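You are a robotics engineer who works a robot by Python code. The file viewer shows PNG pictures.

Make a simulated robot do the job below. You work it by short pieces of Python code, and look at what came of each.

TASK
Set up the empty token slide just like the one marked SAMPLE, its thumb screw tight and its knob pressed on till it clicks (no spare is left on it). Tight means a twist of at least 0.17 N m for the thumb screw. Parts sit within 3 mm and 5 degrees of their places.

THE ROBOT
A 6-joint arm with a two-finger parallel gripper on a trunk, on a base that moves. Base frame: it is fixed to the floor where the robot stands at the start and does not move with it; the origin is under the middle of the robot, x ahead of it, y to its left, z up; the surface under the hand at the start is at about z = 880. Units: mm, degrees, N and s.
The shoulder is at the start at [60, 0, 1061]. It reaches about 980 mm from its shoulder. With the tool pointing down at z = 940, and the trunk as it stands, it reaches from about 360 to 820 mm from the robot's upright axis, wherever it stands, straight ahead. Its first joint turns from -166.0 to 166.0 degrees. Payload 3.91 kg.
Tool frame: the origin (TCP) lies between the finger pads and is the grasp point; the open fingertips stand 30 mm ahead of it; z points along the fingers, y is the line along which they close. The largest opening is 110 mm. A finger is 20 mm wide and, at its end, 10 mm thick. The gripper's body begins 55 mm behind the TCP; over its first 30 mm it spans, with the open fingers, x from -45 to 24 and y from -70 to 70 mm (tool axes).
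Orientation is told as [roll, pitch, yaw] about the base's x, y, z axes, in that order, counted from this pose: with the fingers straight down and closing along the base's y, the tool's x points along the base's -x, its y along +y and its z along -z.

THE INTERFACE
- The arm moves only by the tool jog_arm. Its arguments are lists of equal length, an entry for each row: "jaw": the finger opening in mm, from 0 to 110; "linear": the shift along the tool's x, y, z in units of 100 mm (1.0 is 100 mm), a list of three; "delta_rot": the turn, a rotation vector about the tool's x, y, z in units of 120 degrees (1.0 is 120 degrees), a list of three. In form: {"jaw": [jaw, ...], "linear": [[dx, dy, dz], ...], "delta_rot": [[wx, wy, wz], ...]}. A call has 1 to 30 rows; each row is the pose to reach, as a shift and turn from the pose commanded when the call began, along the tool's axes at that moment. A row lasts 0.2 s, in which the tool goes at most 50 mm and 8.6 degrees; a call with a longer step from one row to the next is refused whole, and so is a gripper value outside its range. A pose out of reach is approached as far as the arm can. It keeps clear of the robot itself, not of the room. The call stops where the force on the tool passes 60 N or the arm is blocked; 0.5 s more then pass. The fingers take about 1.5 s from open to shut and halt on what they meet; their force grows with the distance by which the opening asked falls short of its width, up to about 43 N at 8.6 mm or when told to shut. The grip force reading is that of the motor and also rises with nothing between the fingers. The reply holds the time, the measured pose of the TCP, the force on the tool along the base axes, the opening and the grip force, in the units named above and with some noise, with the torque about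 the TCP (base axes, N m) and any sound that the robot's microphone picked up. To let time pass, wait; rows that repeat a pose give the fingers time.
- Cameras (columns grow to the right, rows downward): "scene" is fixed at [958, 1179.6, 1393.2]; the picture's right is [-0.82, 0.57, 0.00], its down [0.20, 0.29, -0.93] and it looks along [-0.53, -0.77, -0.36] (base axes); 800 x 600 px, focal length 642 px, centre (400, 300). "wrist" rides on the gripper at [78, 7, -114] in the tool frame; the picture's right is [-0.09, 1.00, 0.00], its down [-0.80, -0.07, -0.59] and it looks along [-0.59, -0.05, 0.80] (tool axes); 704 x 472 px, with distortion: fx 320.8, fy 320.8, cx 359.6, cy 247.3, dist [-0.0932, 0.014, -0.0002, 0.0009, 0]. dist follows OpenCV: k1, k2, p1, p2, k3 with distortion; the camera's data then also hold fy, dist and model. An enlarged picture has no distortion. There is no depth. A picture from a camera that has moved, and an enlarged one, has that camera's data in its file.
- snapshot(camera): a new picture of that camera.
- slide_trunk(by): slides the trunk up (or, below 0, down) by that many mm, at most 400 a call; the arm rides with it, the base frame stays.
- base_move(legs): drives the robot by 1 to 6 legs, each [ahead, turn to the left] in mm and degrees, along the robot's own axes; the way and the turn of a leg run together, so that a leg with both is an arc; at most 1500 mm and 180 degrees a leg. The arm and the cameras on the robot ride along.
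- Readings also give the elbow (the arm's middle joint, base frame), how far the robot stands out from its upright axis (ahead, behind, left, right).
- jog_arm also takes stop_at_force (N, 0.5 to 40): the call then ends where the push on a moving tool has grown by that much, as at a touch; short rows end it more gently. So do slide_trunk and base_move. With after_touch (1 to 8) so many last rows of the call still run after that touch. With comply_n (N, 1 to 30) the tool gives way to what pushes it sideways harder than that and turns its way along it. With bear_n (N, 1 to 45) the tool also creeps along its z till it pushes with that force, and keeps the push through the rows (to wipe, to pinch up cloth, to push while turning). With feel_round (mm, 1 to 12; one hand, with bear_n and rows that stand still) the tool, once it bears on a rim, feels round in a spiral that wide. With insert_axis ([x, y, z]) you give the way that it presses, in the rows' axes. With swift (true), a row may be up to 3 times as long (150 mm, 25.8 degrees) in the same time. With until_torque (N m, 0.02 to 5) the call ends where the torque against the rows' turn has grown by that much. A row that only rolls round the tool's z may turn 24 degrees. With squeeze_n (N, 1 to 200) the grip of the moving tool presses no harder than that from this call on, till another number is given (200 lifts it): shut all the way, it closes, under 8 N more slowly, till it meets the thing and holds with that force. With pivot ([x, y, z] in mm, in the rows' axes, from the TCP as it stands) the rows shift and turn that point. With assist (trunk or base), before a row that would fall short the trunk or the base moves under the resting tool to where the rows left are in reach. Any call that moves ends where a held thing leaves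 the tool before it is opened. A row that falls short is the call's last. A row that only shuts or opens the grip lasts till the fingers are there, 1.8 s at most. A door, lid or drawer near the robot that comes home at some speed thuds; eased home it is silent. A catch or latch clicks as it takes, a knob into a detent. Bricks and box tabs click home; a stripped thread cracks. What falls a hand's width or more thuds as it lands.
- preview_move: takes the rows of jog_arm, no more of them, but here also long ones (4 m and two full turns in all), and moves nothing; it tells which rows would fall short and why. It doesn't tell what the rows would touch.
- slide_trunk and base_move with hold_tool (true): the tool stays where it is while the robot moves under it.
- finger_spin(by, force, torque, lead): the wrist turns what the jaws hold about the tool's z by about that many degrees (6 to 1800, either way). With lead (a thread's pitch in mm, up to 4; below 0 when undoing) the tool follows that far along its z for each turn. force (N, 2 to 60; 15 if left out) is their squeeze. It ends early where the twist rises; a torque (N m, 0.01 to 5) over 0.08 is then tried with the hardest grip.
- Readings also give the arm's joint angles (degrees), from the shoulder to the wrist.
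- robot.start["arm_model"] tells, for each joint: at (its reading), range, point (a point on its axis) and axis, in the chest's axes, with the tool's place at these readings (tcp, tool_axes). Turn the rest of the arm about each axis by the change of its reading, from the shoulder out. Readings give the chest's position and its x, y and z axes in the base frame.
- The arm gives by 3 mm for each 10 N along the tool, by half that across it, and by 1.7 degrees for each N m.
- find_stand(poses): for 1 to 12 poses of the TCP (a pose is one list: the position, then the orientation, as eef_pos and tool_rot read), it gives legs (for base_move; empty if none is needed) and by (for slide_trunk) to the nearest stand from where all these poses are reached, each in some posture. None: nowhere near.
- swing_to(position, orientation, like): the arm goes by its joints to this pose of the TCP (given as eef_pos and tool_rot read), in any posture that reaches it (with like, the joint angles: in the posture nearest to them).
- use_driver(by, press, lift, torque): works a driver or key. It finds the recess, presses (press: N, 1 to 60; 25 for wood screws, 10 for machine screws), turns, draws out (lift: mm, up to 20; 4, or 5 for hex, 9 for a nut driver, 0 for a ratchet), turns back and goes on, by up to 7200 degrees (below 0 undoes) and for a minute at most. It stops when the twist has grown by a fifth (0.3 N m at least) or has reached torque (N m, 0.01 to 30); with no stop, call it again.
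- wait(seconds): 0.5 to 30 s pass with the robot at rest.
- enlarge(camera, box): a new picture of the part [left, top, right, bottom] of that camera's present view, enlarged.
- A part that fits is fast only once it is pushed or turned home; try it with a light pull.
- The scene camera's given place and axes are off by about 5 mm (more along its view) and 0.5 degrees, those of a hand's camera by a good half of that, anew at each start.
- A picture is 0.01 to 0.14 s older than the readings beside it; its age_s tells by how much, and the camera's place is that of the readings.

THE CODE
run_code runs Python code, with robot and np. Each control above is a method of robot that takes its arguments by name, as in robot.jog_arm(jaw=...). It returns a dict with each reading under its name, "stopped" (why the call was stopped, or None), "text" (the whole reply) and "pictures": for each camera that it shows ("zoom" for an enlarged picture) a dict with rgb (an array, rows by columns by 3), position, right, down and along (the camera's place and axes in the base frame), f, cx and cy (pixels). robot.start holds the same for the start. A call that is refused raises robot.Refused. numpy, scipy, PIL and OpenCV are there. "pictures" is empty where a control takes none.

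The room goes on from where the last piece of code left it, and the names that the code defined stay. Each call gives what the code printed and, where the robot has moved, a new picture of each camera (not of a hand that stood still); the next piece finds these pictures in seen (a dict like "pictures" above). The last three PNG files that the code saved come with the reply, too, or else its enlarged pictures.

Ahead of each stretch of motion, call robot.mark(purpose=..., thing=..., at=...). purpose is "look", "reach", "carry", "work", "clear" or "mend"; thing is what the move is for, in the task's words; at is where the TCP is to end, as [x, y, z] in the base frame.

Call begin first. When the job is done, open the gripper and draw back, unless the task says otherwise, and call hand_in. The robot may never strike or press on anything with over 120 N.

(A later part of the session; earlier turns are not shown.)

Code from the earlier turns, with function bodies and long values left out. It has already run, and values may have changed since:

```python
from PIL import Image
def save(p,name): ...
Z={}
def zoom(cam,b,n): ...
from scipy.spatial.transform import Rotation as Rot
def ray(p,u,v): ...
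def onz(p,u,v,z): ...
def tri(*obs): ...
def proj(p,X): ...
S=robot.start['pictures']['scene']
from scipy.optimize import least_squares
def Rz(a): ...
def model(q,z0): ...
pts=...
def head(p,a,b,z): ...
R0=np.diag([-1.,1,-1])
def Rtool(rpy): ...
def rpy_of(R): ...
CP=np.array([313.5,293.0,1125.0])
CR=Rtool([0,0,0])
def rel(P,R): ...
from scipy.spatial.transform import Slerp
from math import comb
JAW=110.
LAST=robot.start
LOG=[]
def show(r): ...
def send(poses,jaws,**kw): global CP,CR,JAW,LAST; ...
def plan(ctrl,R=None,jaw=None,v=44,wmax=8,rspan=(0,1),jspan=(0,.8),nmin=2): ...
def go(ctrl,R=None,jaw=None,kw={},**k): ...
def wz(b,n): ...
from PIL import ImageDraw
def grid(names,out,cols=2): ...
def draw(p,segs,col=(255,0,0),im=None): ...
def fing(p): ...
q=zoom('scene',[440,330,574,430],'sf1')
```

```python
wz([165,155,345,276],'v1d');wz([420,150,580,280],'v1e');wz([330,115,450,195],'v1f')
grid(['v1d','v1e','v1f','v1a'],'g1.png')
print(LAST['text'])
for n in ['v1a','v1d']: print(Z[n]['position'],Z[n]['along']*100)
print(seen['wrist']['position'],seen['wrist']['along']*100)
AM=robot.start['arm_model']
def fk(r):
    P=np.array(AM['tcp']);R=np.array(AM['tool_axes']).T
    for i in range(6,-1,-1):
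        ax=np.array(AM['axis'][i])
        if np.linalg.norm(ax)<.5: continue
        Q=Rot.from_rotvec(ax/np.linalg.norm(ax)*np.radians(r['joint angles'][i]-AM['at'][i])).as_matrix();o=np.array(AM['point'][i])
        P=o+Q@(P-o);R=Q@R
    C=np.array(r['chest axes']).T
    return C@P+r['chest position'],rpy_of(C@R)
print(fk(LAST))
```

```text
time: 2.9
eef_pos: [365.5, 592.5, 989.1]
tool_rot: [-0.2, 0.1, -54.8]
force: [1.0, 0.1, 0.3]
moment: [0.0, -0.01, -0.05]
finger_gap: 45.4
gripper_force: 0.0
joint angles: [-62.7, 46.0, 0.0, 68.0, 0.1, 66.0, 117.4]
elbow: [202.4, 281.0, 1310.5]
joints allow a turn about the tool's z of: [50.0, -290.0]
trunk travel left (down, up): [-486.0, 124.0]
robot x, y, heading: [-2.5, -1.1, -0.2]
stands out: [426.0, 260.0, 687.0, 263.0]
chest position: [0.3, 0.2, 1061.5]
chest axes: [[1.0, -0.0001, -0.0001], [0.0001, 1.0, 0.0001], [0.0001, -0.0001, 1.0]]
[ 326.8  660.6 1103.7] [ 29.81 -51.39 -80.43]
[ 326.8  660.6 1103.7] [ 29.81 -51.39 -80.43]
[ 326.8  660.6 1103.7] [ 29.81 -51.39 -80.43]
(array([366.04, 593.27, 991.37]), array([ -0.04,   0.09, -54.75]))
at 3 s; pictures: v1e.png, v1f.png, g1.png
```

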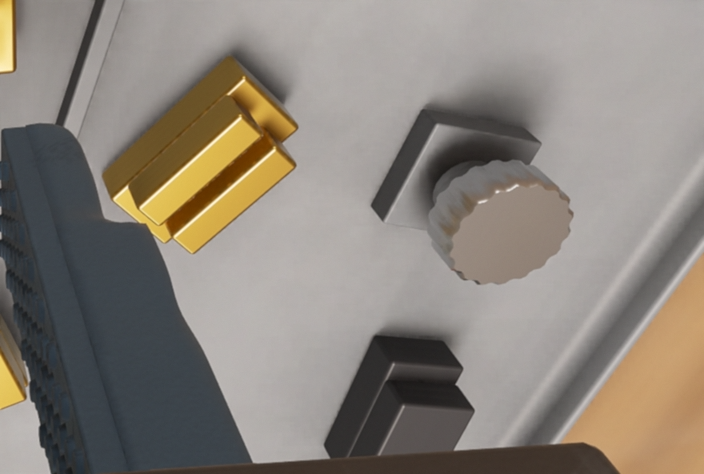

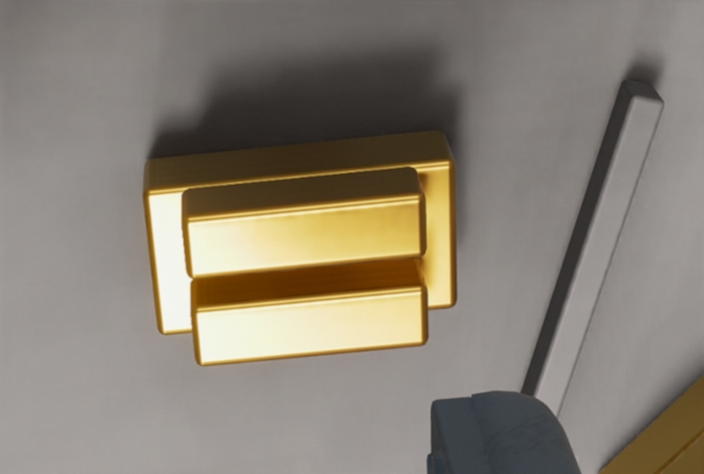

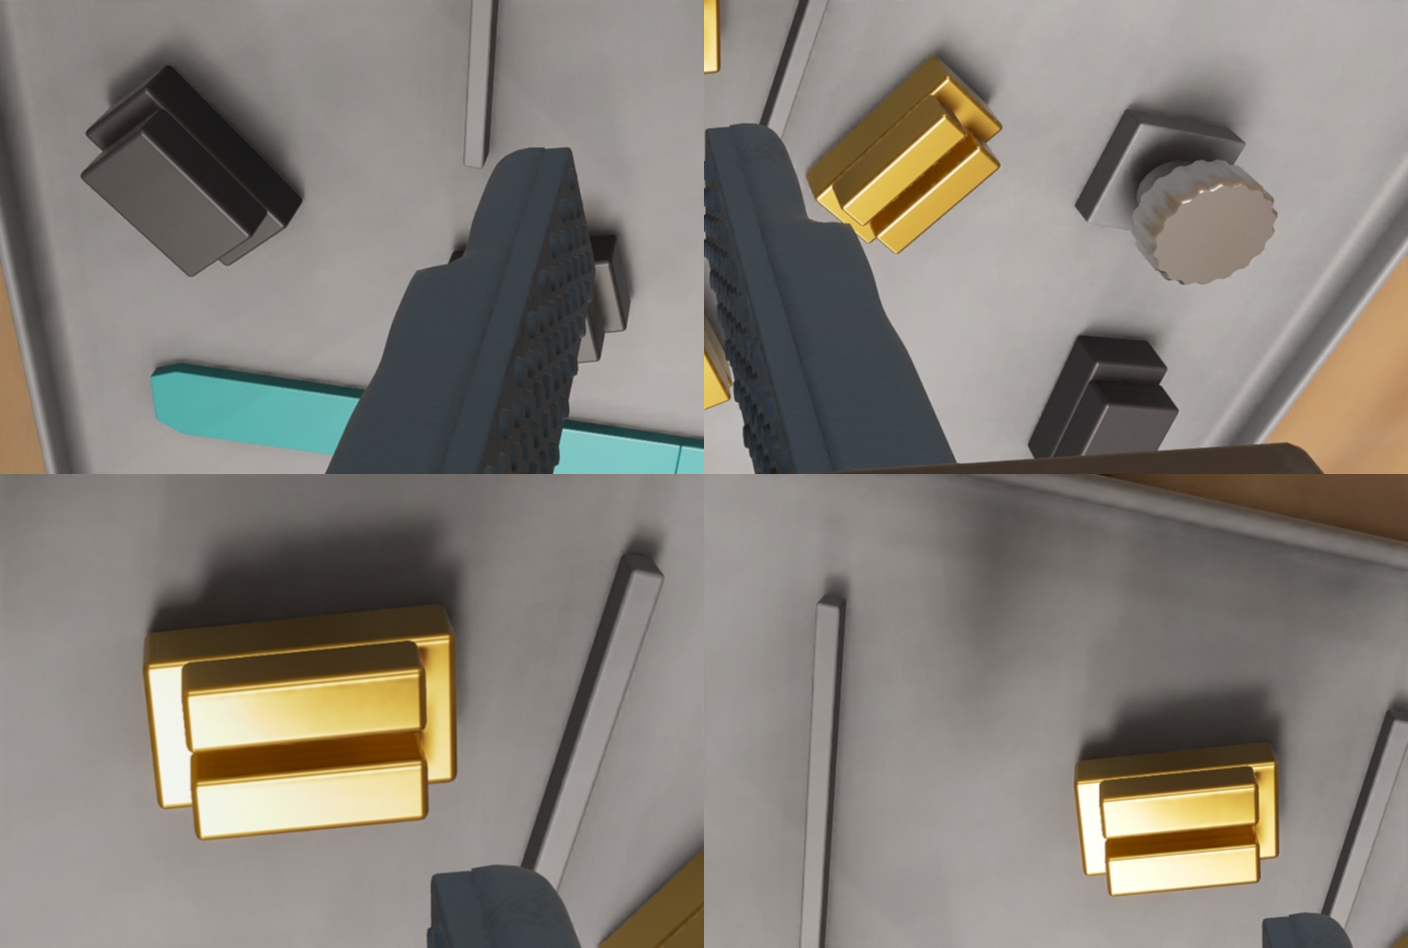

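```python
p=Z['f0L'];Rc0=R0.T@np.c_[p['right'],p['down'],p['along']];U,_,Vt=np.linalg.svd(Rc0);Rc0=U@Vt;tc0=np.array([78,7,-114.])
Rs0=np.c_[S['right'],S['down'],S['along']];U,_,Vt=np.linalg.svd(Rs0);Rs0=U@Vt;ts0=np.array(S['position'])
def nrm(n,u,v):
    p=Z[n];return np.array([(u-p['cx'])/p['f'],(v-p['cy'])/p['f']]),p['f']
VIEWS={0:(np.array([313.7,293.3,1124.6]),Rtool([0,0,0])),1:(np.array([366.2,593.1,989.7]),Rtool([0,0,-54.67]))}
OBS=[] # (point, view, image, u, v)
def ob(pt,*l):
    for x in l: OBS.append((pt,)+x)
ob('screw',('S','c2',199,494),(0,'s0b',485,383),(1,'v1e',512,235))
ob('bar1far',('S','sf1',586.5,451),(0,'s0c',488,202),(1,'v1a',123,131))
ob('bar1near',('S','c2',544,97),(0,'s0c',240,302),(1,'v1d',474,167))
ob('bar2far',('S','c2',619,445),(0,'s0a',591,266),(1,'v1f',648,98))
ob('bar2near',('S','c2',281,320),(0,'s0a',273,372))
ob('gD1',('S','c2',663,212),(0,'s0a',571,114),(1,'v1f',186,219))
ob('gD2',('S','c2',636,283),(0,'s0a',600,209),(1,'v1f',425,193))
ob('gD3',('S','c2',536,269),(0,'s0a',512,260),(1,'v1f',429,346))
ob('gD4',('S','c2',567,197),(0,'s0a',481,167),(1,'v1f',197,367))
ob('kC1',('S','c',646,137),(0,'s0c',213,206),(1,'v1d',253,237))
ob('kC2',('S','c',583,140),(0,'s0c',165,178),(1,'v1d',191,277))
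OBS[-6:]=[]
ob('kC1',('S','c',646,137),(0,'s0c',288,104),(1,'v1d',141,131))
ob('kC2',('S','c',583,140),(0,'s0c',213,206),(1,'v1d',253,237))
ob('kC3',('S','c',577,124),(0,'s0c',165,178),(1,'v1d',191,277))
ob('kC4',('S','c',638,120),(0,'s0c',241,74),(1,'v1d',80,175))
ob('tipRo',('S','sf1',220,198),(0,'s0d',374,105),(1,'v1d',151,376))
OBS[-3:]=[]
ob('tipRo',(0,'s0d',376,105),(1,'v1d',151,376))
ob('seamR',('S','c2',114,118),(0,'f0R',590,123),(1,'f1',288,424))
FO=[('f0L',343,159,1,-1),('f0L',402,343,-1,-1),('f0R',233,143,1,1),('f0R',208,338,-1,1),('f1',167,105,1,-1),('f1',555,73,1,1)]
def solveBA():
    names=sorted({o[0] for o in OBS});vs=sorted(VIEWS)
    X0=[tri(*[(Z[o[2]],o[3],o[4]) for o in OBS if o[0]==n])[0] for n in names]
    def unpack(x):
        Rc=Rot.from_rotvec(x[3:6],degrees=True).as_matrix()@Rc0;tc=tc0+x[:3]
        cams={'S':(ts0+x[6:9],Rot.from_rotvec(x[9:12],degrees=True).as_matrix()@Rs0)}
        for i,v in enumerate(vs):
            d=x[14+6*i:20+6*i];P=VIEWS[v][0]+d[:3];R=Rot.from_rotvec(d[3:],degrees=True).as_matrix()@VIEWS[v][1]
            cams[v]=(P+R@tc,R@Rc)
        return Rc,tc,cams,dict(zip(names,x[14+6*len(vs):].reshape(-1,3)))
    def res(x):
        Rc,tc,cams,X=unpack(x);r=[]
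        for n,v,im,u,w in OBS:
            m,f=nrm(im,u,w);c=cams[v][1].T@(X[n]-cams[v][0]);r+=list((c[:2]/c[2]-m)*f/2)
        for im,u,w,sx,sy in FO:
            m,f=nrm(im,u,w);c=Rc.T@(np.array([sx*(10+x[12]),sy*(round(Z[im]['gap'])/2+x[13]),30])-tc);r+=list((c[:2]/c[2]-m)*f/2)
        r+=list(x[:3]/2)+list(x[3:6]/.3)+list(x[6:9]/6)+list(x[9:12]/.5)+list(x[12:14]/.5)
        for i in range(len(vs)): r+=list(x[14+6*i:17+6*i]/.4)+list(x[17+6*i:20+6*i]/.06)
        return np.array(r)
    s=least_squares(res,np.r_[np.zeros(14+6*len(vs)),np.ravel(X0)],loss='soft_l1')
    sd=np.sqrt(np.diag(np.linalg.inv(s.jac.T@s.jac)))
    print('wrist',s.x[:6],sd[:6],'\nscene',s.x[6:12],'fing',s.x[12:14],'\nviews',s.x[14:14+6*len(vs)].reshape(-1,6))
    e=s.fun[:2*len(OBS)].reshape(-1,2)*2
    print('rms px',np.sqrt((e**2).mean()),[(o[0],o[1],x) for o,x in zip(OBS,e) if np.abs(x).max()>3.5]);print(s.fun[2*len(OBS):2*len(OBS)+2*len(FO)]*2)
    return unpack(s.x)
Rc,tc,cams,X=solveBA()
for k,v in X.items(): print(k,v)
print(np.mean([X['gD%d'%i] for i in(1,2,3,4)],0),[np.linalg.norm(X['gD%d'%i]-X['gD%d'%(i%4+1)]) for i in(1,2,3,4)])
```

```text
wrist [ 0.41  0.77 -0.35  0.01  0.03 -0.03] [0.66 0.4  0.8  0.12 0.18 0.09] 
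scene [ 0.88 -4.45 -3.49  0.4  -0.26  0.07] fing [-0.23  0.9 ] 
views [[-0.03 -0.05 -0.07 -0.01  0.01  0.01]
 [ 0.02  0.06  0.08 -0.01 -0.01 -0.  ]]
rms px 1.0853378881706532 [('kC2', 'S', array([4.54, 1.06])), ('seamR', 1, array([0.72, 4.01]))]
[-1.25  0.11  1.16 -0.39 -0.07  0.44  0.15  0.31  0.6  -0.38 -0.43 -0.18]
bar1far [310.79 601.63 889.73]
bar1near [333.49 538.01 889.88]
bar2far [405.36 634.92 889.65]
bar2near [427.6  571.05 889.71]
gD1 [363.76 600.87 905.01]
gD2 [385.04 616.46 905.21]
gD3 [395.6  602.21 905.08]
gD4 [373.74 586.58 904.94]
kC1 [278.19 522.96 905.12]
kC2 [302.04 511.06 905.12]
kC3 [293.87 495.63 904.57]
kC4 [270.28 508.1  904.9 ]
screw [497.27 631.59 912.86]
seamR [404.3  492.77 886.54]
tipRo [290.4  450.05 887.64]
[379.54 601.53 905.06] [np.float64(26.380715092903397), np.float64(17.733194173510668), np.float64(26.8780402263902), np.float64(17.428076795844824)]
at 3 s; pictures: none, as the robot has not moved
```

```python
def toolpose(p):
    C=np.c_[p['right'],p['down'],p['along']];U,_,Vt=np.linalg.svd(C@Rc0.T);R=U@Vt
    return np.array(p['position'])-R@tc0,R
def fix(p,P=None):
    q=dict(p)
    if np.allclose(p['position'],ts0): t,C=cams['S']
    else:
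        Pc,R=toolpose(p)
        if P is None: P=(Pc+p['eef'])/2
        t,C=P+R@tc,R@Rc;q['P']=P;q['R']=R
    q['position']=t;q['right'],q['down'],q['along']=C.T
    return q
def intool(p):
    q=dict(p);q['position']=tc;q['right'],q['down'],q['along']=Rc.T;return q
def pinfo(p):
    Pc,R=toolpose(p);print('cam-derived',Pc,rpy_of(R),'eef',p['eef'],'cmd',p['CP'],rpy_of(p['CR']),'fk',*fk(LAST))
R=Rtool([0,0,-54.1])
a,ja=plan([[380,602,965],[380,602,950],[380,602,927.2]],R,jaw=42,v=16)
r=send(a+[a[-1]],ja+[20])
p=wz([290,160,430,255],'h1');pinfo(p)
zoom('scene',[440,350,574,450],'sh1');
```

```text
t 5.5 pos [381.4, 602.7, 927.6] rot [-0.2, 0.0, -54.2] F [-0.3, 1.1, 0.2] M [0.01, -0.01, -0.03] gap 20.4 gf 0.0 stop None
    ["joints allow a turn about the tool's z of: [50.0, -280.0]"]
    cmd [380.  602.  927.2] [  0.    0.  -54.1]
cam-derived [380.34 603.37 925.57] [ -0.07  -0.05 -54.08] eef [381.4 602.7 927.6] cmd [380.  602.  927.2] [  0.    0.  -54.1] fk [380.23 602.63 927.22] [ -0.13   0.03 -54.25]
at 6 s; pictures: scene, wrist, h1.png, sh1.png
```

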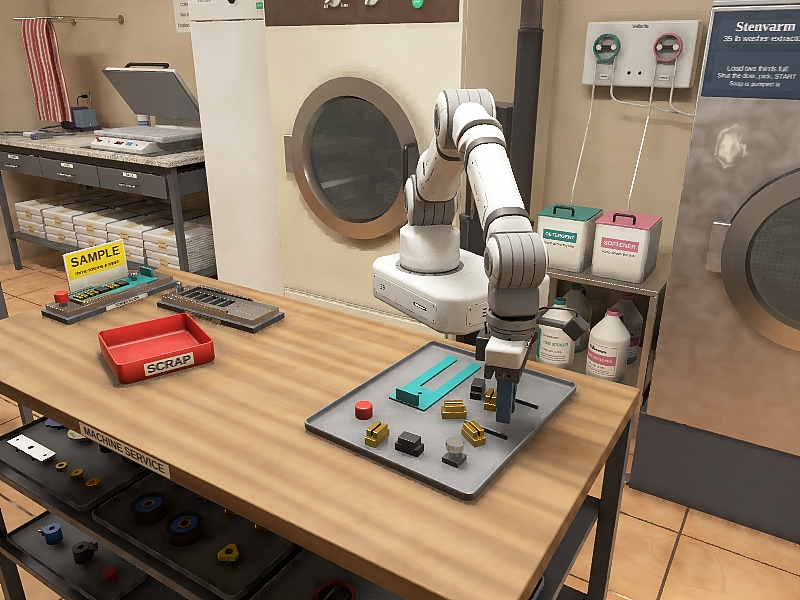

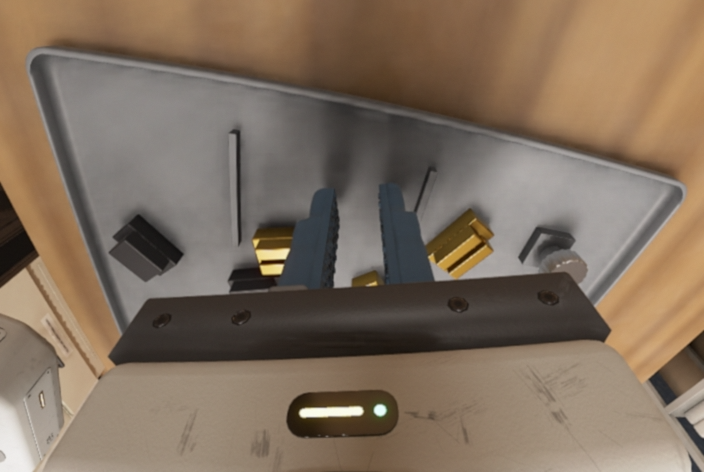

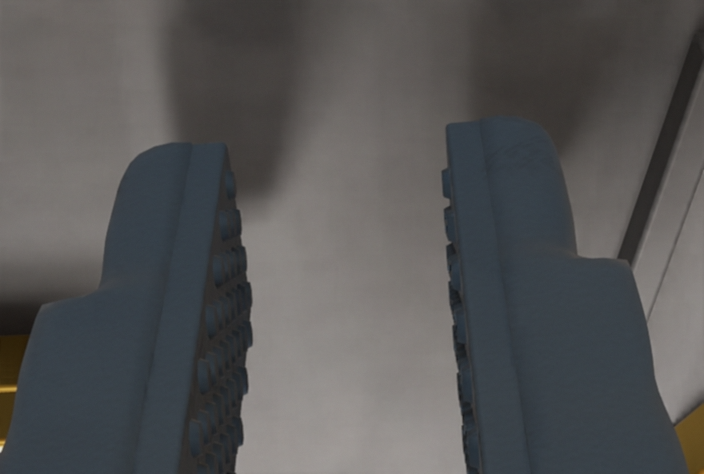

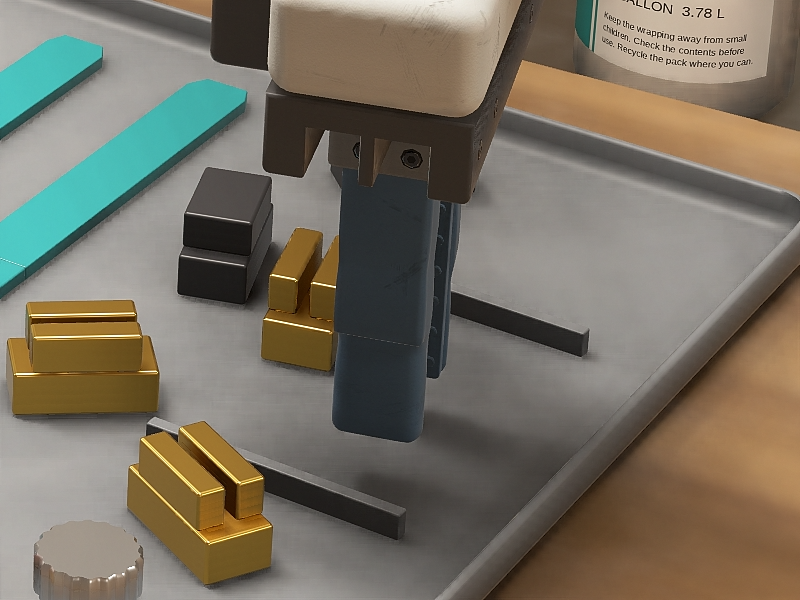

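```python
p=wz([215,205,335,295],'h1b')
q=zoom('scene',[460,375,520,420],'sh1b')
def ins_segs(x,y,a,z0=883,gold=True):
    S_=[]
    def box(x0,x1,y0,y1,z0_,z1):
        c=[(x0,y0),(x1,y0),(x1,y1),(x0,y1),(x0,y0)]
        S_.append([(u,v,z1) for u,v in c]);S_.append([(u,v,z0_) for u,v in c])
    box(-18,18,-9,9,0,12);box(-13.5,13.5,-9,9,22,22)
    return [np.array(s)@Rz(a).T+[x,y,z0] for s in S_]
s=fix(Z['sh1'])
A=onz(s,268,276,905);B=onz(s,297,226,905);print(A,B,head(s,(268,276),(297,226),905))
d=(A-B)/np.linalg.norm(A-B);c=(A+B)/2+9*np.cross([0,0,1],d);print(c)
h=head(s,(268,276),(297,226),905)[0]
grid([draw(fix(p),ins_segs(c[0],c[1],h)),draw(fix(q),ins_segs(c[0],c[1],h))],'g1.png')
```

```text
[376.67 554.95 905.  ] [353.53 540.01 905.  ] (np.float64(32.8), np.float64(27.5))
[360.22 555.04 905.  ]
at 6 s; pictures: h1b.png, sh1b.png, g1.png
```

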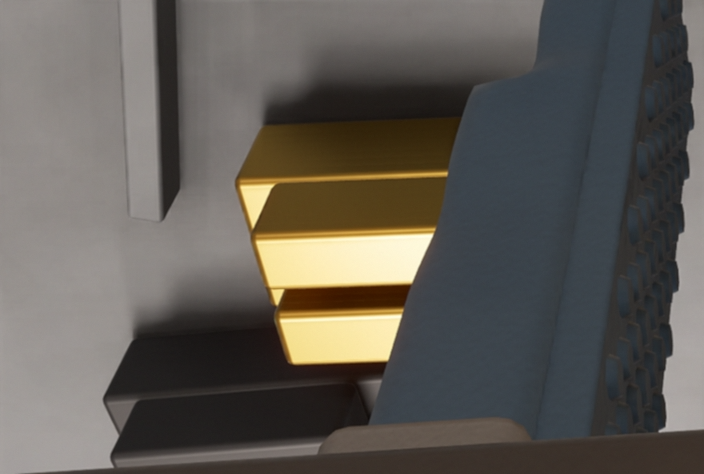

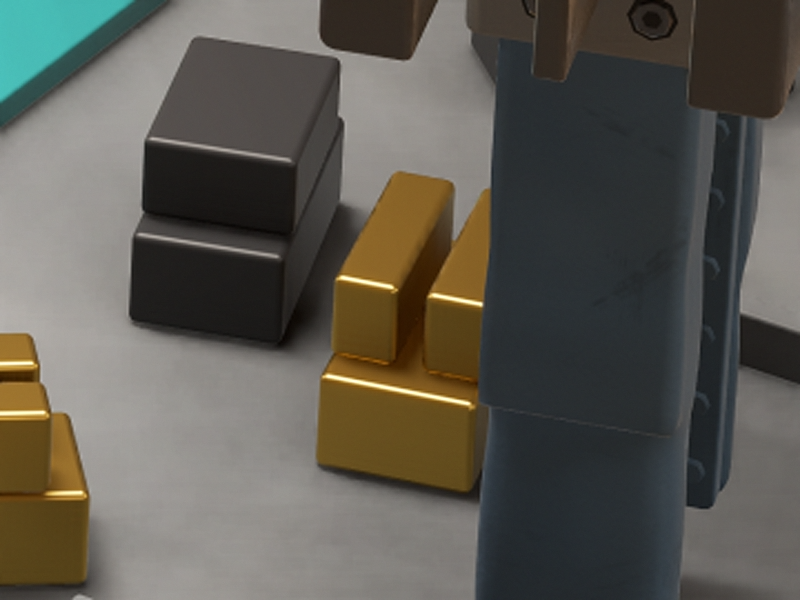

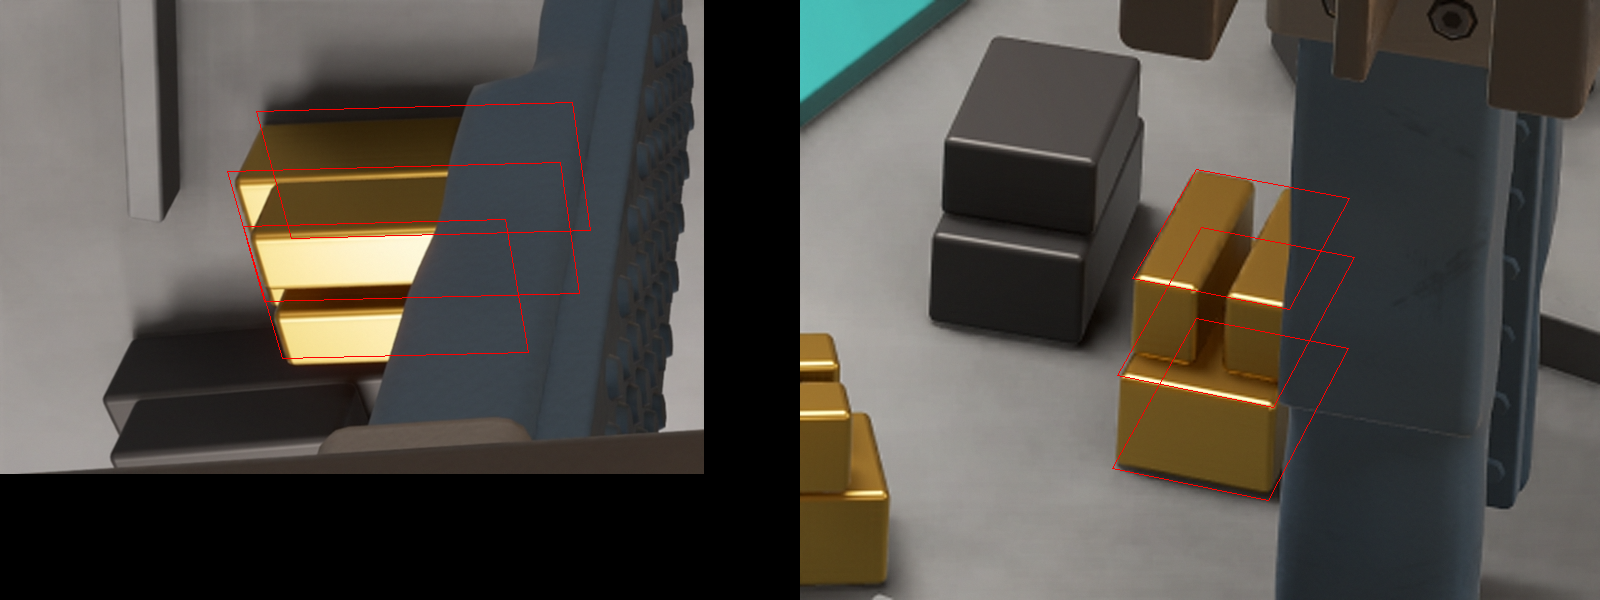

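```python
def fit_ins(obs,q0,z0=883):
    # obs: (pic,(lx,ly,lz),(u,v))
    s=least_squares(lambda q:np.concatenate([(proj(p,Rz(q[2])@np.array(l,float)+[q[0],q[1],z0])[0]-uv) for p,l,uv in obs]),q0)
    print('fit',s.x,'maxerr',np.abs(s.fun).max().round(1));return s.x
w=fix(Z['h1b'],P=np.array([380.4,602.6,927.]));s=fix(Z['sh1b'])
g=fit_ins([(w,(-18,9,0),(263,125)),(w,(-18,9,12),(235,181)),(w,(-13.5,9,22),(251,236)),(w,(-13.5,-9,22),(289,366)),(s,(13.5,-9,22),(333,277)),(s,(-13.5,-9,22),(394,171)),(s,(18,9,12),(475,407))],[361,555,33])
robot.mark(purpose='mend',thing='gold token insert',at=[g[0],g[1],927])
R=Rtool([0,0,g[2]-90])
r=go([[380,602,962],[g[0],g[1],975],[g[0],g[1],955],[g[0],g[1],927.2]],R,jaw=43,v=16,jspan=(.15,.5),rspan=(0,.7))
p=wz([290,160,430,255],'h1');pinfo(p)
```

```text
fit [360.5  554.37  34.98] maxerr 8.8
t 7.6 pos [360.5, 554.4, 927.1] rot [-0.1, 0.1, -54.7] F [-0.4, 0.2, 0.5] M [-0.03, -0.02, 0.02] gap 43.0 gf 0.1 stop None
    ["joints allow a turn about the tool's z of: [50.0, -290.0]"]
    cmd [360.5  554.37 927.2 ] [  0.     0.   -55.02]
cam-derived [361.21 554.39 927.12] [ -0.07  -0.01 -54.58] eef [360.5 554.4 927.1] cmd [360.5  554.37 927.2 ] [  0.     0.   -55.02] fk [361.2  555.16 927.93] [ -0.13   0.02 -54.76]
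at 8 s; pictures: scene, wrist, h1.png
```

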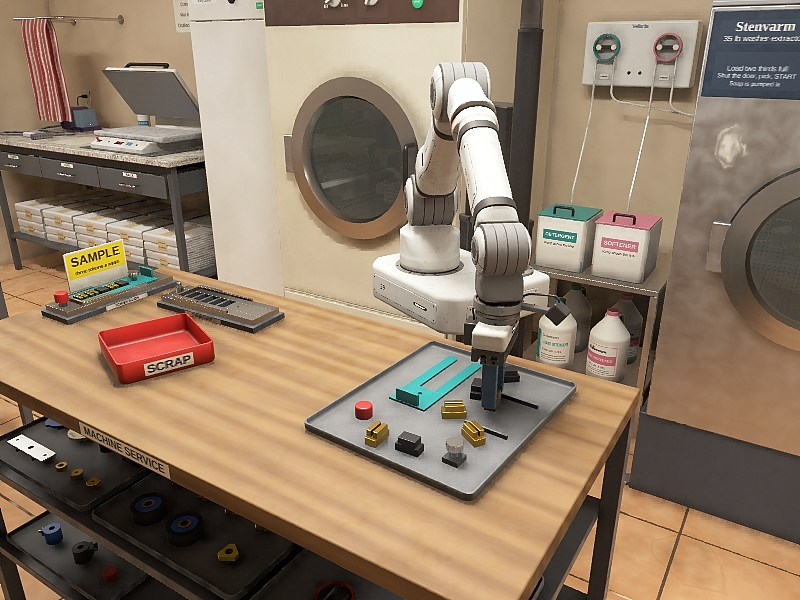

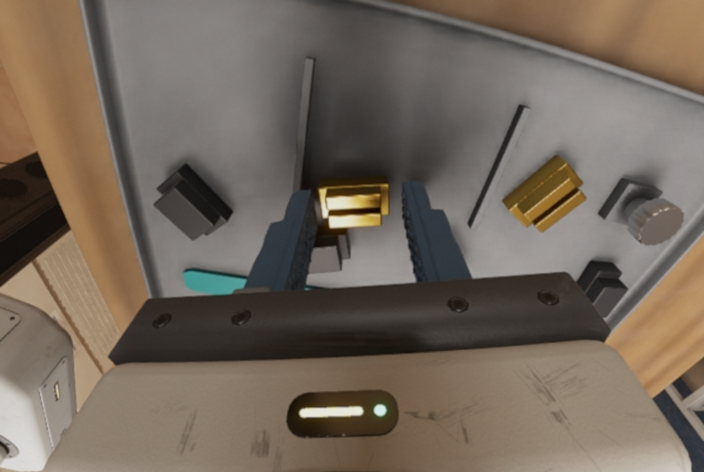

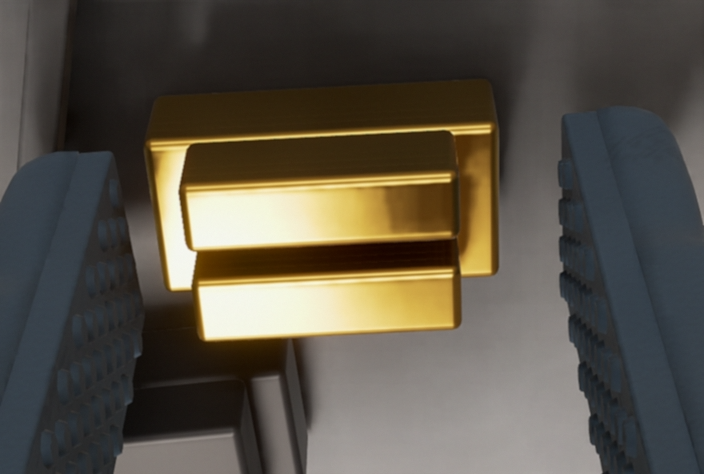

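```python
r=send([(CP,CR)],[19],squeeze_n=30)
p=wz([290,160,430,255],'h1');pinfo(p)
b=fix(Z['b'])
W={k:onz(b,*v,904) for k,v in pts.items()}
ax=W['b3']-W['b1'];ax/=np.linalg.norm(ax);ay=np.cross([0,0,1],ax)
print(np.degrees(np.arctan2(ax[1],ax[0])))
for k,v in W.items(): print(k,v,round((v-W['hole'])@ax,1),round((v-W['hole'])@ay,1))
zoom('scene',[165,280,245,330],'b2')
print(onz(fix(Z['a']),487,262,900),onz(fix(Z['a']),740,305,880))
```

```text
t 9.1 pos [360.6, 555.6, 927.6] rot [-0.1, 0.1, -55.2] F [0.3, 0.0, 1.2] M [0.0, -0.02, -0.01] gap 26.8 gf 25.4 stop None
    ['mean force: [0.25, -0.04, 0.23]', "joints allow a turn about the tool's z of: [50.0, -290.0]"]
    cmd [360.5  554.37 927.2 ] [  0.     0.   -55.02]
cam-derived [361.47 554.83 927.78] [ -0.08   0.02 -55.15] eef [360.6 555.6 927.6] cmd [360.5  554.37 927.2 ] [  0.     0.   -55.02] fk [360.98 554.68 928.53] [ -0.13   0.03 -55.26]
-64.87702095346113
b1 [549.3   84.69 904.  ] -72.9 38.3
b2 [481.05  52.92 904.  ] -73.2 -37.0
b3 [ 657.57 -146.19  904.  ] 182.1 38.3
b4 [ 588.94 -178.15  904.  ] 181.9 -37.4
hole [545.57   2.38 904.  ] 0.0 0.0
p5a [539.29 -27.   904.  ] 23.9 -18.2
p5b [566.7  -13.39 904.  ] 23.3 12.4
p1a [ 587.82 -132.05  904.  ] 139.7 -18.8
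rail1 [577.7   24.37 904.  ] -6.3 38.4
rail2 [512.07  -6.98 904.  ] -5.7 -34.3
pin [ 617.31 -148.22  904.  ] 166.8 1.0
[ 685.14 -321.59  900.  ] [ 592.58 -254.58  880.  ]
at 9 s; pictures: scene, wrist, h1.png, b2.png
```

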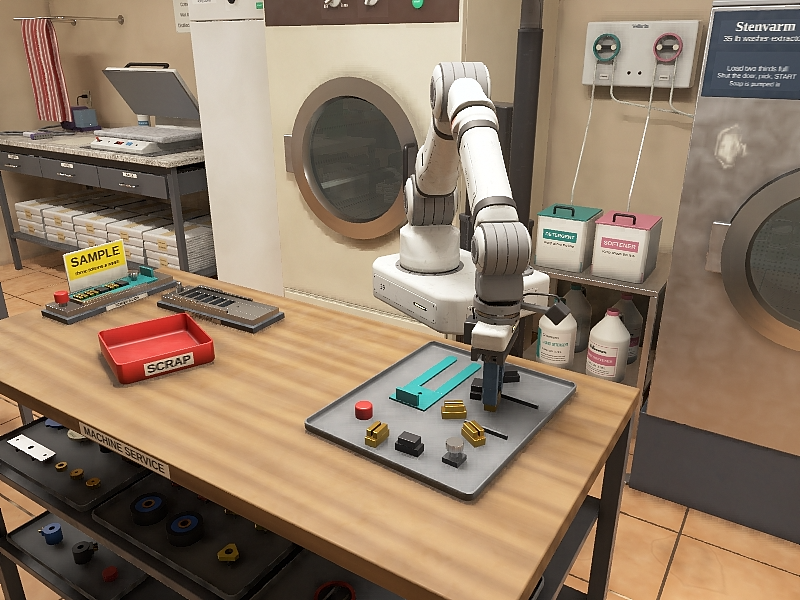

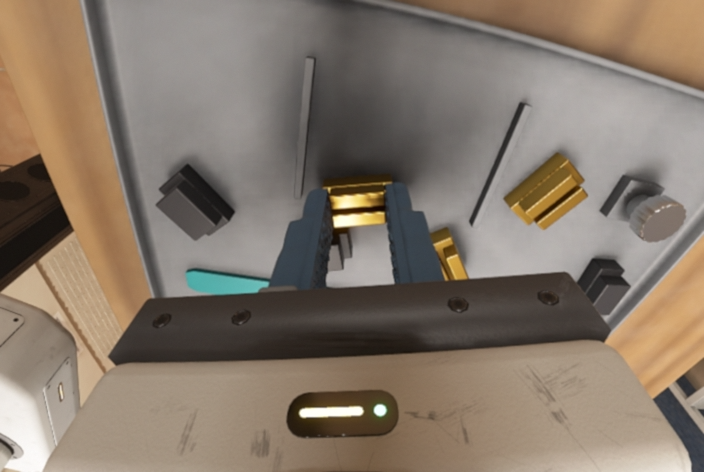

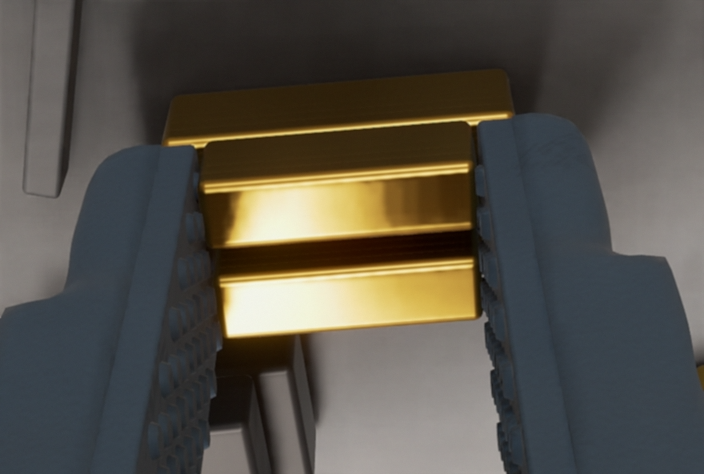

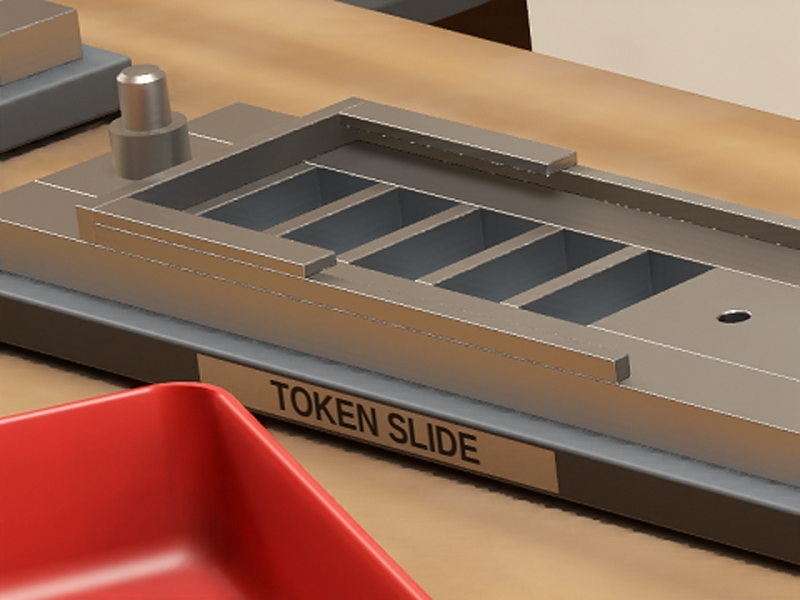

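```python
robot.mark(purpose='carry',thing='gold token insert',at=[598,-111,948])
R=Rtool([0,0,-65])
r=go([[CP[0],CP[1],1020],[CP[0]+10,CP[1]-30,1030],[560,0,1030],[596,-106,1030],[596,-106,988]],R)
p=wz([290,160,430,255],'h1c');pinfo(p)
wz([250,10,450,190],'p1a');wz([280,90,430,190],'p1b')
```

```text
t 13.7 pos [595.3, -106.8, 986.8] rot [0.1, 0.1, -64.9] F [-0.1, 1.1, -1.5] M [-0.03, 0.0, 0.01] gap 26.8 gf 25.2 stop None
    ["joints allow a turn about the tool's z of: [110.0, -220.0]"]
    cmd [ 596. -106.  988.] [  0.   0. -65.]
cam-derived [ 595.98 -106.03  986.99] [ -0.02   0.08 -64.8 ] eef [ 595.3 -106.8  986.8] cmd [ 596. -106.  988.] [  0.   0. -65.] fk [ 595.63 -106.02  987.68] [ -0.01   0.19 -65.02]
at 14 s; pictures: scene, wrist, h1c.png, p1a.png, p1b.png
```

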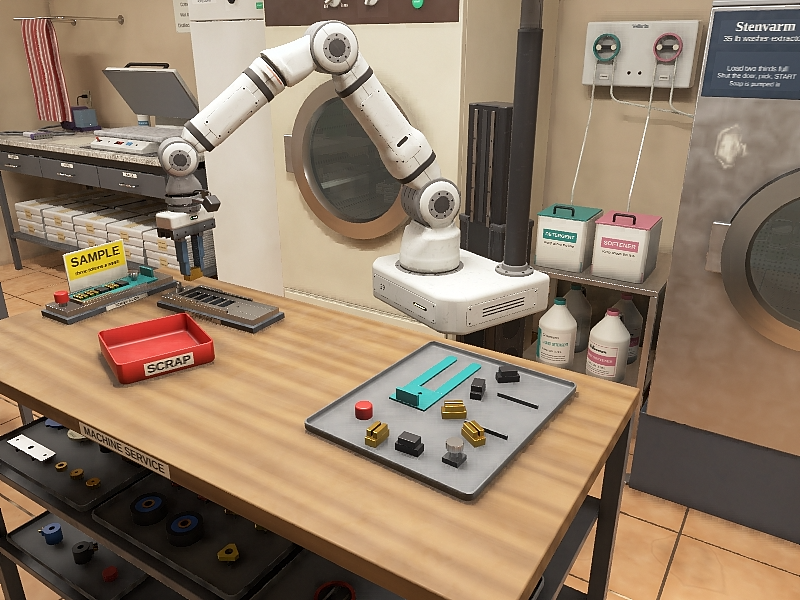

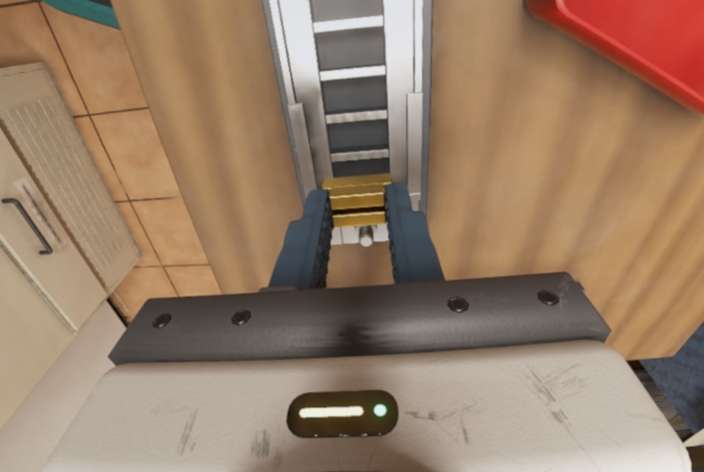

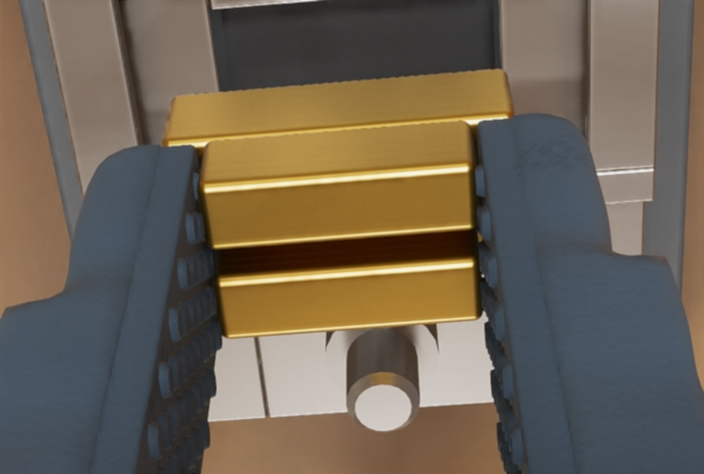

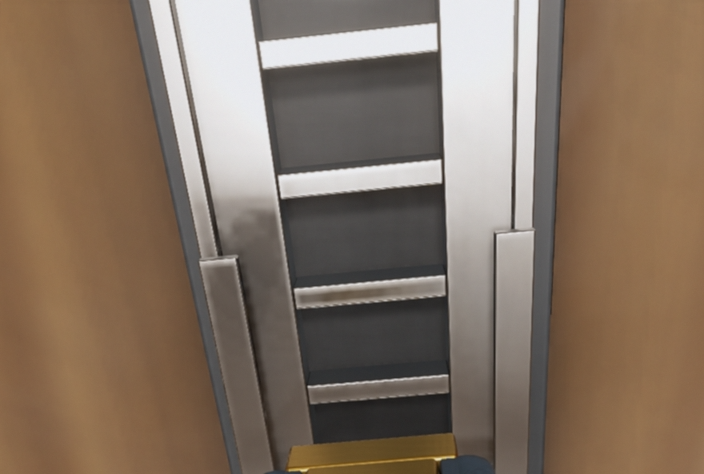

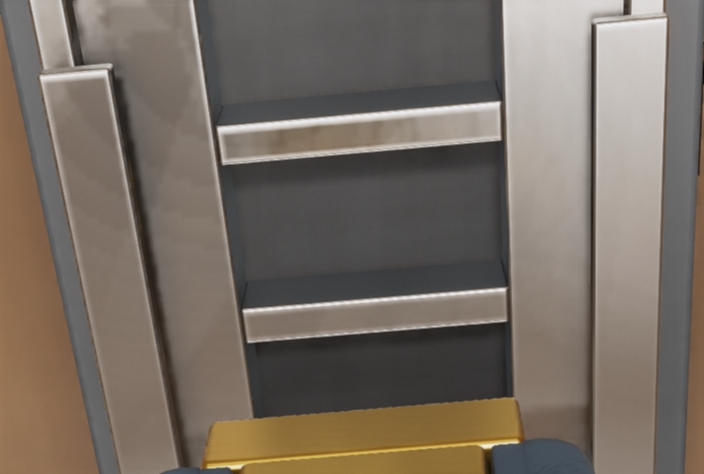

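```python
P2=np.array([595.7,-106.2,987.3])
w=fix(Z['p1b'],P2);wa=fix(Z['p1a'],P2)
D=[(w,[(247,343),(508,322),(506,287),(242,309)]),(w,[(222,165),(502,140),(501,100),(217,126)]),(wa,[(280,198),(442,183),(441,159),(278,175)]),(wa,[(262,69),(438,51),(437,23),(258,42)])]
for z in (904,):
    Q=np.array([[onz(p_,u,v,z) for u,v in l] for p_,l in D]);C=Q.mean(1)
    ax=C[0]-C[3];print('pitch',np.linalg.norm(np.diff(C,axis=0),axis=1));ax/=np.linalg.norm(ax);ay=np.cross([0,0,1],ax)
    print(C,np.degrees(np.arctan2(ax[1],ax[0])))
    print(((Q-C[0])@ax),((Q-C[0])@ay))
for uv in [(41,72),(112,68),(594,22),(667,17)]:
    v=onz(w,*uv,911)-C[0];print('lip',v@ax,v@ay)
def fit_held(p,obs):
    t=intool(p)
    def M(q,l): # insert frame: x long -> tool y, y -> tool x, z up -> -tool z
        return Rot.from_rotvec([0,q[3],q[4]],degrees=True).as_matrix()@np.array([l[1],l[0],-l[2]],float)+q[:3]
    s=least_squares(lambda q:np.r_[np.concatenate([proj(t,M(q,l))[0]-uv for l,uv in obs]),(q[2]-44.3)*3,q[3]*2],[0,0,44,0,0])
    print('held bottom centre',s.x,'err',np.abs(s.fun).max().round(1));return s.x
H=fit_held(Z['h1c'],[((-18,9,0),(171,96)),((18,9,0),(508,67)),((-13.5,9,22),(199,187)),((13.5,9,22),(477,164)),((-13.5,-9,22),(223,339)),((13.5,-9,22),(483,319))])
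q=zoom('scene',[160,255,240,315],'b3')
Rt=w['R']
hp=P2+Rt@H[:3]
draw(fix(q),ins_segs(hp[0],hp[1],25,hp[2])+[np.r_[x,x[:1]] for x in Q]).save('g1.png')
```

```text
pitch [24.28 24.16 24.08]
[[ 594.38 -100.82  904.  ]
 [ 584.21  -78.77  904.  ]
 [ 573.93  -56.9   904.  ]
 [ 563.77  -35.07  904.  ]] -65.03062086789276
[[  2.43   2.52  -2.46  -2.48]
 [-21.84 -21.84 -26.74 -26.71]
 [-46.19 -46.05 -50.76 -50.76]
 [-70.27 -70.18 -74.8  -74.84]] [[-18.34  18.41  18.29 -18.36]
 [-18.29  18.39  18.43 -18.21]
 [-18.45  18.32  18.27 -18.16]
 [-18.35  18.38  18.36 -18.38]]
lip -36.369774975127974 -37.809608239024556
lip -36.07842662260929 -29.08788223299414
lip -36.206236357856106 29.39387904906491
lip -36.00989995691116 38.07982927407825
held bottom centre [-0.43  0.03 45.05 -0.08 -0.  ] err 2.9
at 14 s; pictures: b3.png, g1.png
```

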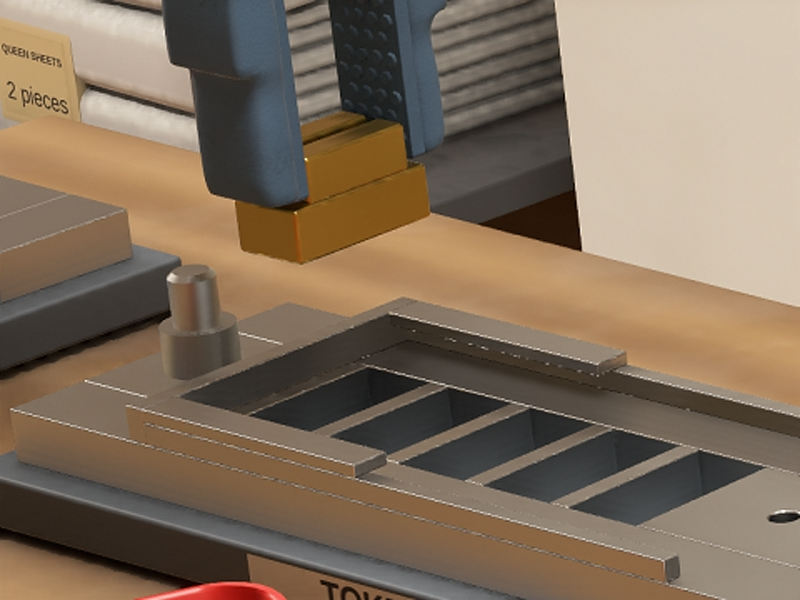

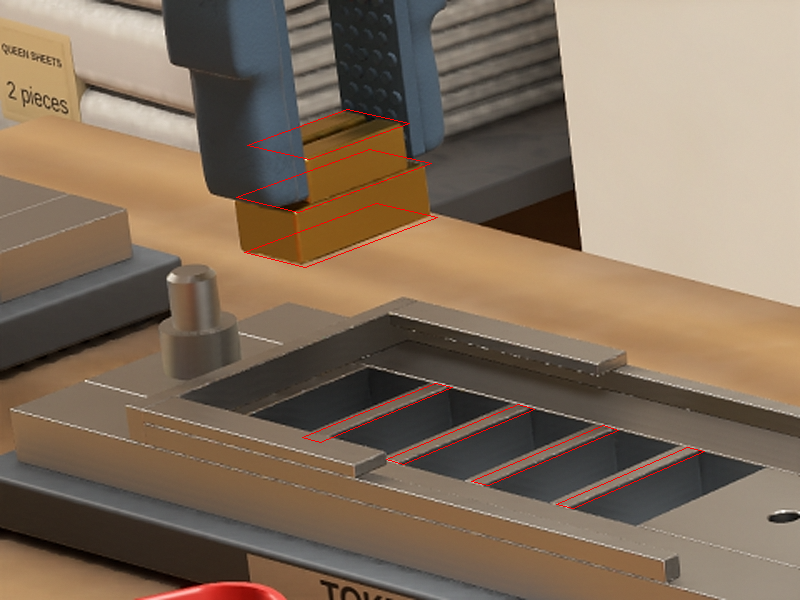

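```python
SA=-65.03;SO=np.array([594.4,-100.8,904.])+Rz(SA)@[12.1,0,0] # origin: pocket 1 centre, x toward the knob
PITCH=24.17
def SL(a,b=0,z=904): v=SO+Rz(SA)@[a,b,0];v[2]=z;return v
RS=Rtool([0,0,SA])
T=SL(-0.35,0,952.3)
r=go([[T[0],T[1],975],[T[0],T[1],965],T],RS,v=14)
p=wz([270,40,450,200],'p1c');pinfo(p)
from scipy.ndimage import map_coordinates,gaussian_filter
def edgefit(p,segfun,q0,prior=None,rng=(10,4,3),chan=None,npts=14,out=None):
    G=gaussian_filter(p['rgb'].astype(float).mean(2) if chan is None else chan,0.8);q=np.array(q0,float);Hh,Ww=G.shape
    for R_ in rng:
        M=[]
        for i,(A,B,pol) in enumerate(segfun(q)):
            a,b=proj(p,[A,B]);d=(b-a)/np.linalg.norm(b-a);n=np.array([-d[1],d[0]])
            for t in np.linspace(.08,.92,npts):
                c=proj(p,A+(B-A)*t)[0];s=np.arange(-R_,R_+.01,.25)
                if not(R_+3<c[0]<Ww-R_-3 and R_+3<c[1]<Hh-R_-3): continue
                pr=np.mean([map_coordinates(G,(c+o*d+s[:,None]*n-.5).T[::-1],order=1) for o in range(-3,4)],0)
                g=np.gradient(pr)*4;g=np.abs(g) if pol==0 else g*pol;g=gaussian_filter(g,2);k=np.argmax(g)
                if g[k]>2.5 and 0<k<len(s)-1: M.append((i,t,c+s[k]*n,n))
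        def res(q):
            Sg=segfun(q);X_=np.array([Sg[i][0]+(Sg[i][1]-Sg[i][0])*t for i,t,_,_ in M])
            r=((proj(p,X_)-np.array([m[2] for m in M]))*np.array([m[3] for m in M])).sum(1)
            return r if prior is None else np.r_[r,prior(q)]
        s_=least_squares(res,q,loss='soft_l1',f_scale=.7);q=s_.x
    print('edgefit',q,'n',len(M),'mad',np.median(np.abs(s_.fun)).round(2))
    if out: draw(p,[[a,b] for a,b,_ in segfun(q)]).save(out)
    return q
def slide_segs(divs,side):
    def f(q):
        def X_(a,b): return SO+Rz(SA)@[q[0],q[1],q[3]]+Rz(SA+q[2])@[a,b,0]
        o=[]
        for k in divs:
            a=-(k-.5)*PITCH
            o+=[(X_(a-2.42,-18),X_(a-2.42,18),1),(X_(a+2.42,-18),X_(a+2.42,18),-1)]
        for k in side:
            a=-(k-1)*PITCH
            o+=[(X_(a-9,-18.35),X_(a+9,-18.35),1),(X_(a-9,18.35),X_(a+9,18.35),-1)]
        return o
    return f
edgefit(wa,slide_segs([1,2,3,4],[2,3,4]),[0,0,0,0])
edgefit(fix(p,CP),slide_segs([2,3],[2,3]),[0,0,0,0],out='g1.png')
```

```text
t 14.8 pos [598.9, -110.1, 953.3] rot [0.1, 0.2, -64.9] F [0.3, 0.0, -1.0] M [0.0, 0.02, -0.03] gap 26.8 gf 26.1 stop None
    ["joints allow a turn about the tool's z of: [120.0, -220.0]"]
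    cmd [ 599.36 -111.45  952.3 ] [  0.     0.   -65.03]
cam-derived [ 600.55 -110.79  951.61] [  0.03   0.21 -64.87] eef [ 598.9 -110.1  953.3] cmd [ 599.36 -111.45  952.3 ] [  0.     0.   -65.03] fk [ 599.43 -109.92  952.83] [ -0.01   0.2  -65.03]
edgefit [-0.13  0.18 -0.27  0.87] n 181 mad 0.57
edgefit [-0.18 -0.73 -0.13  5.43] n 84 mad 0.28
at 15 s; pictures: scene, wrist, p1c.png, g1.png
```

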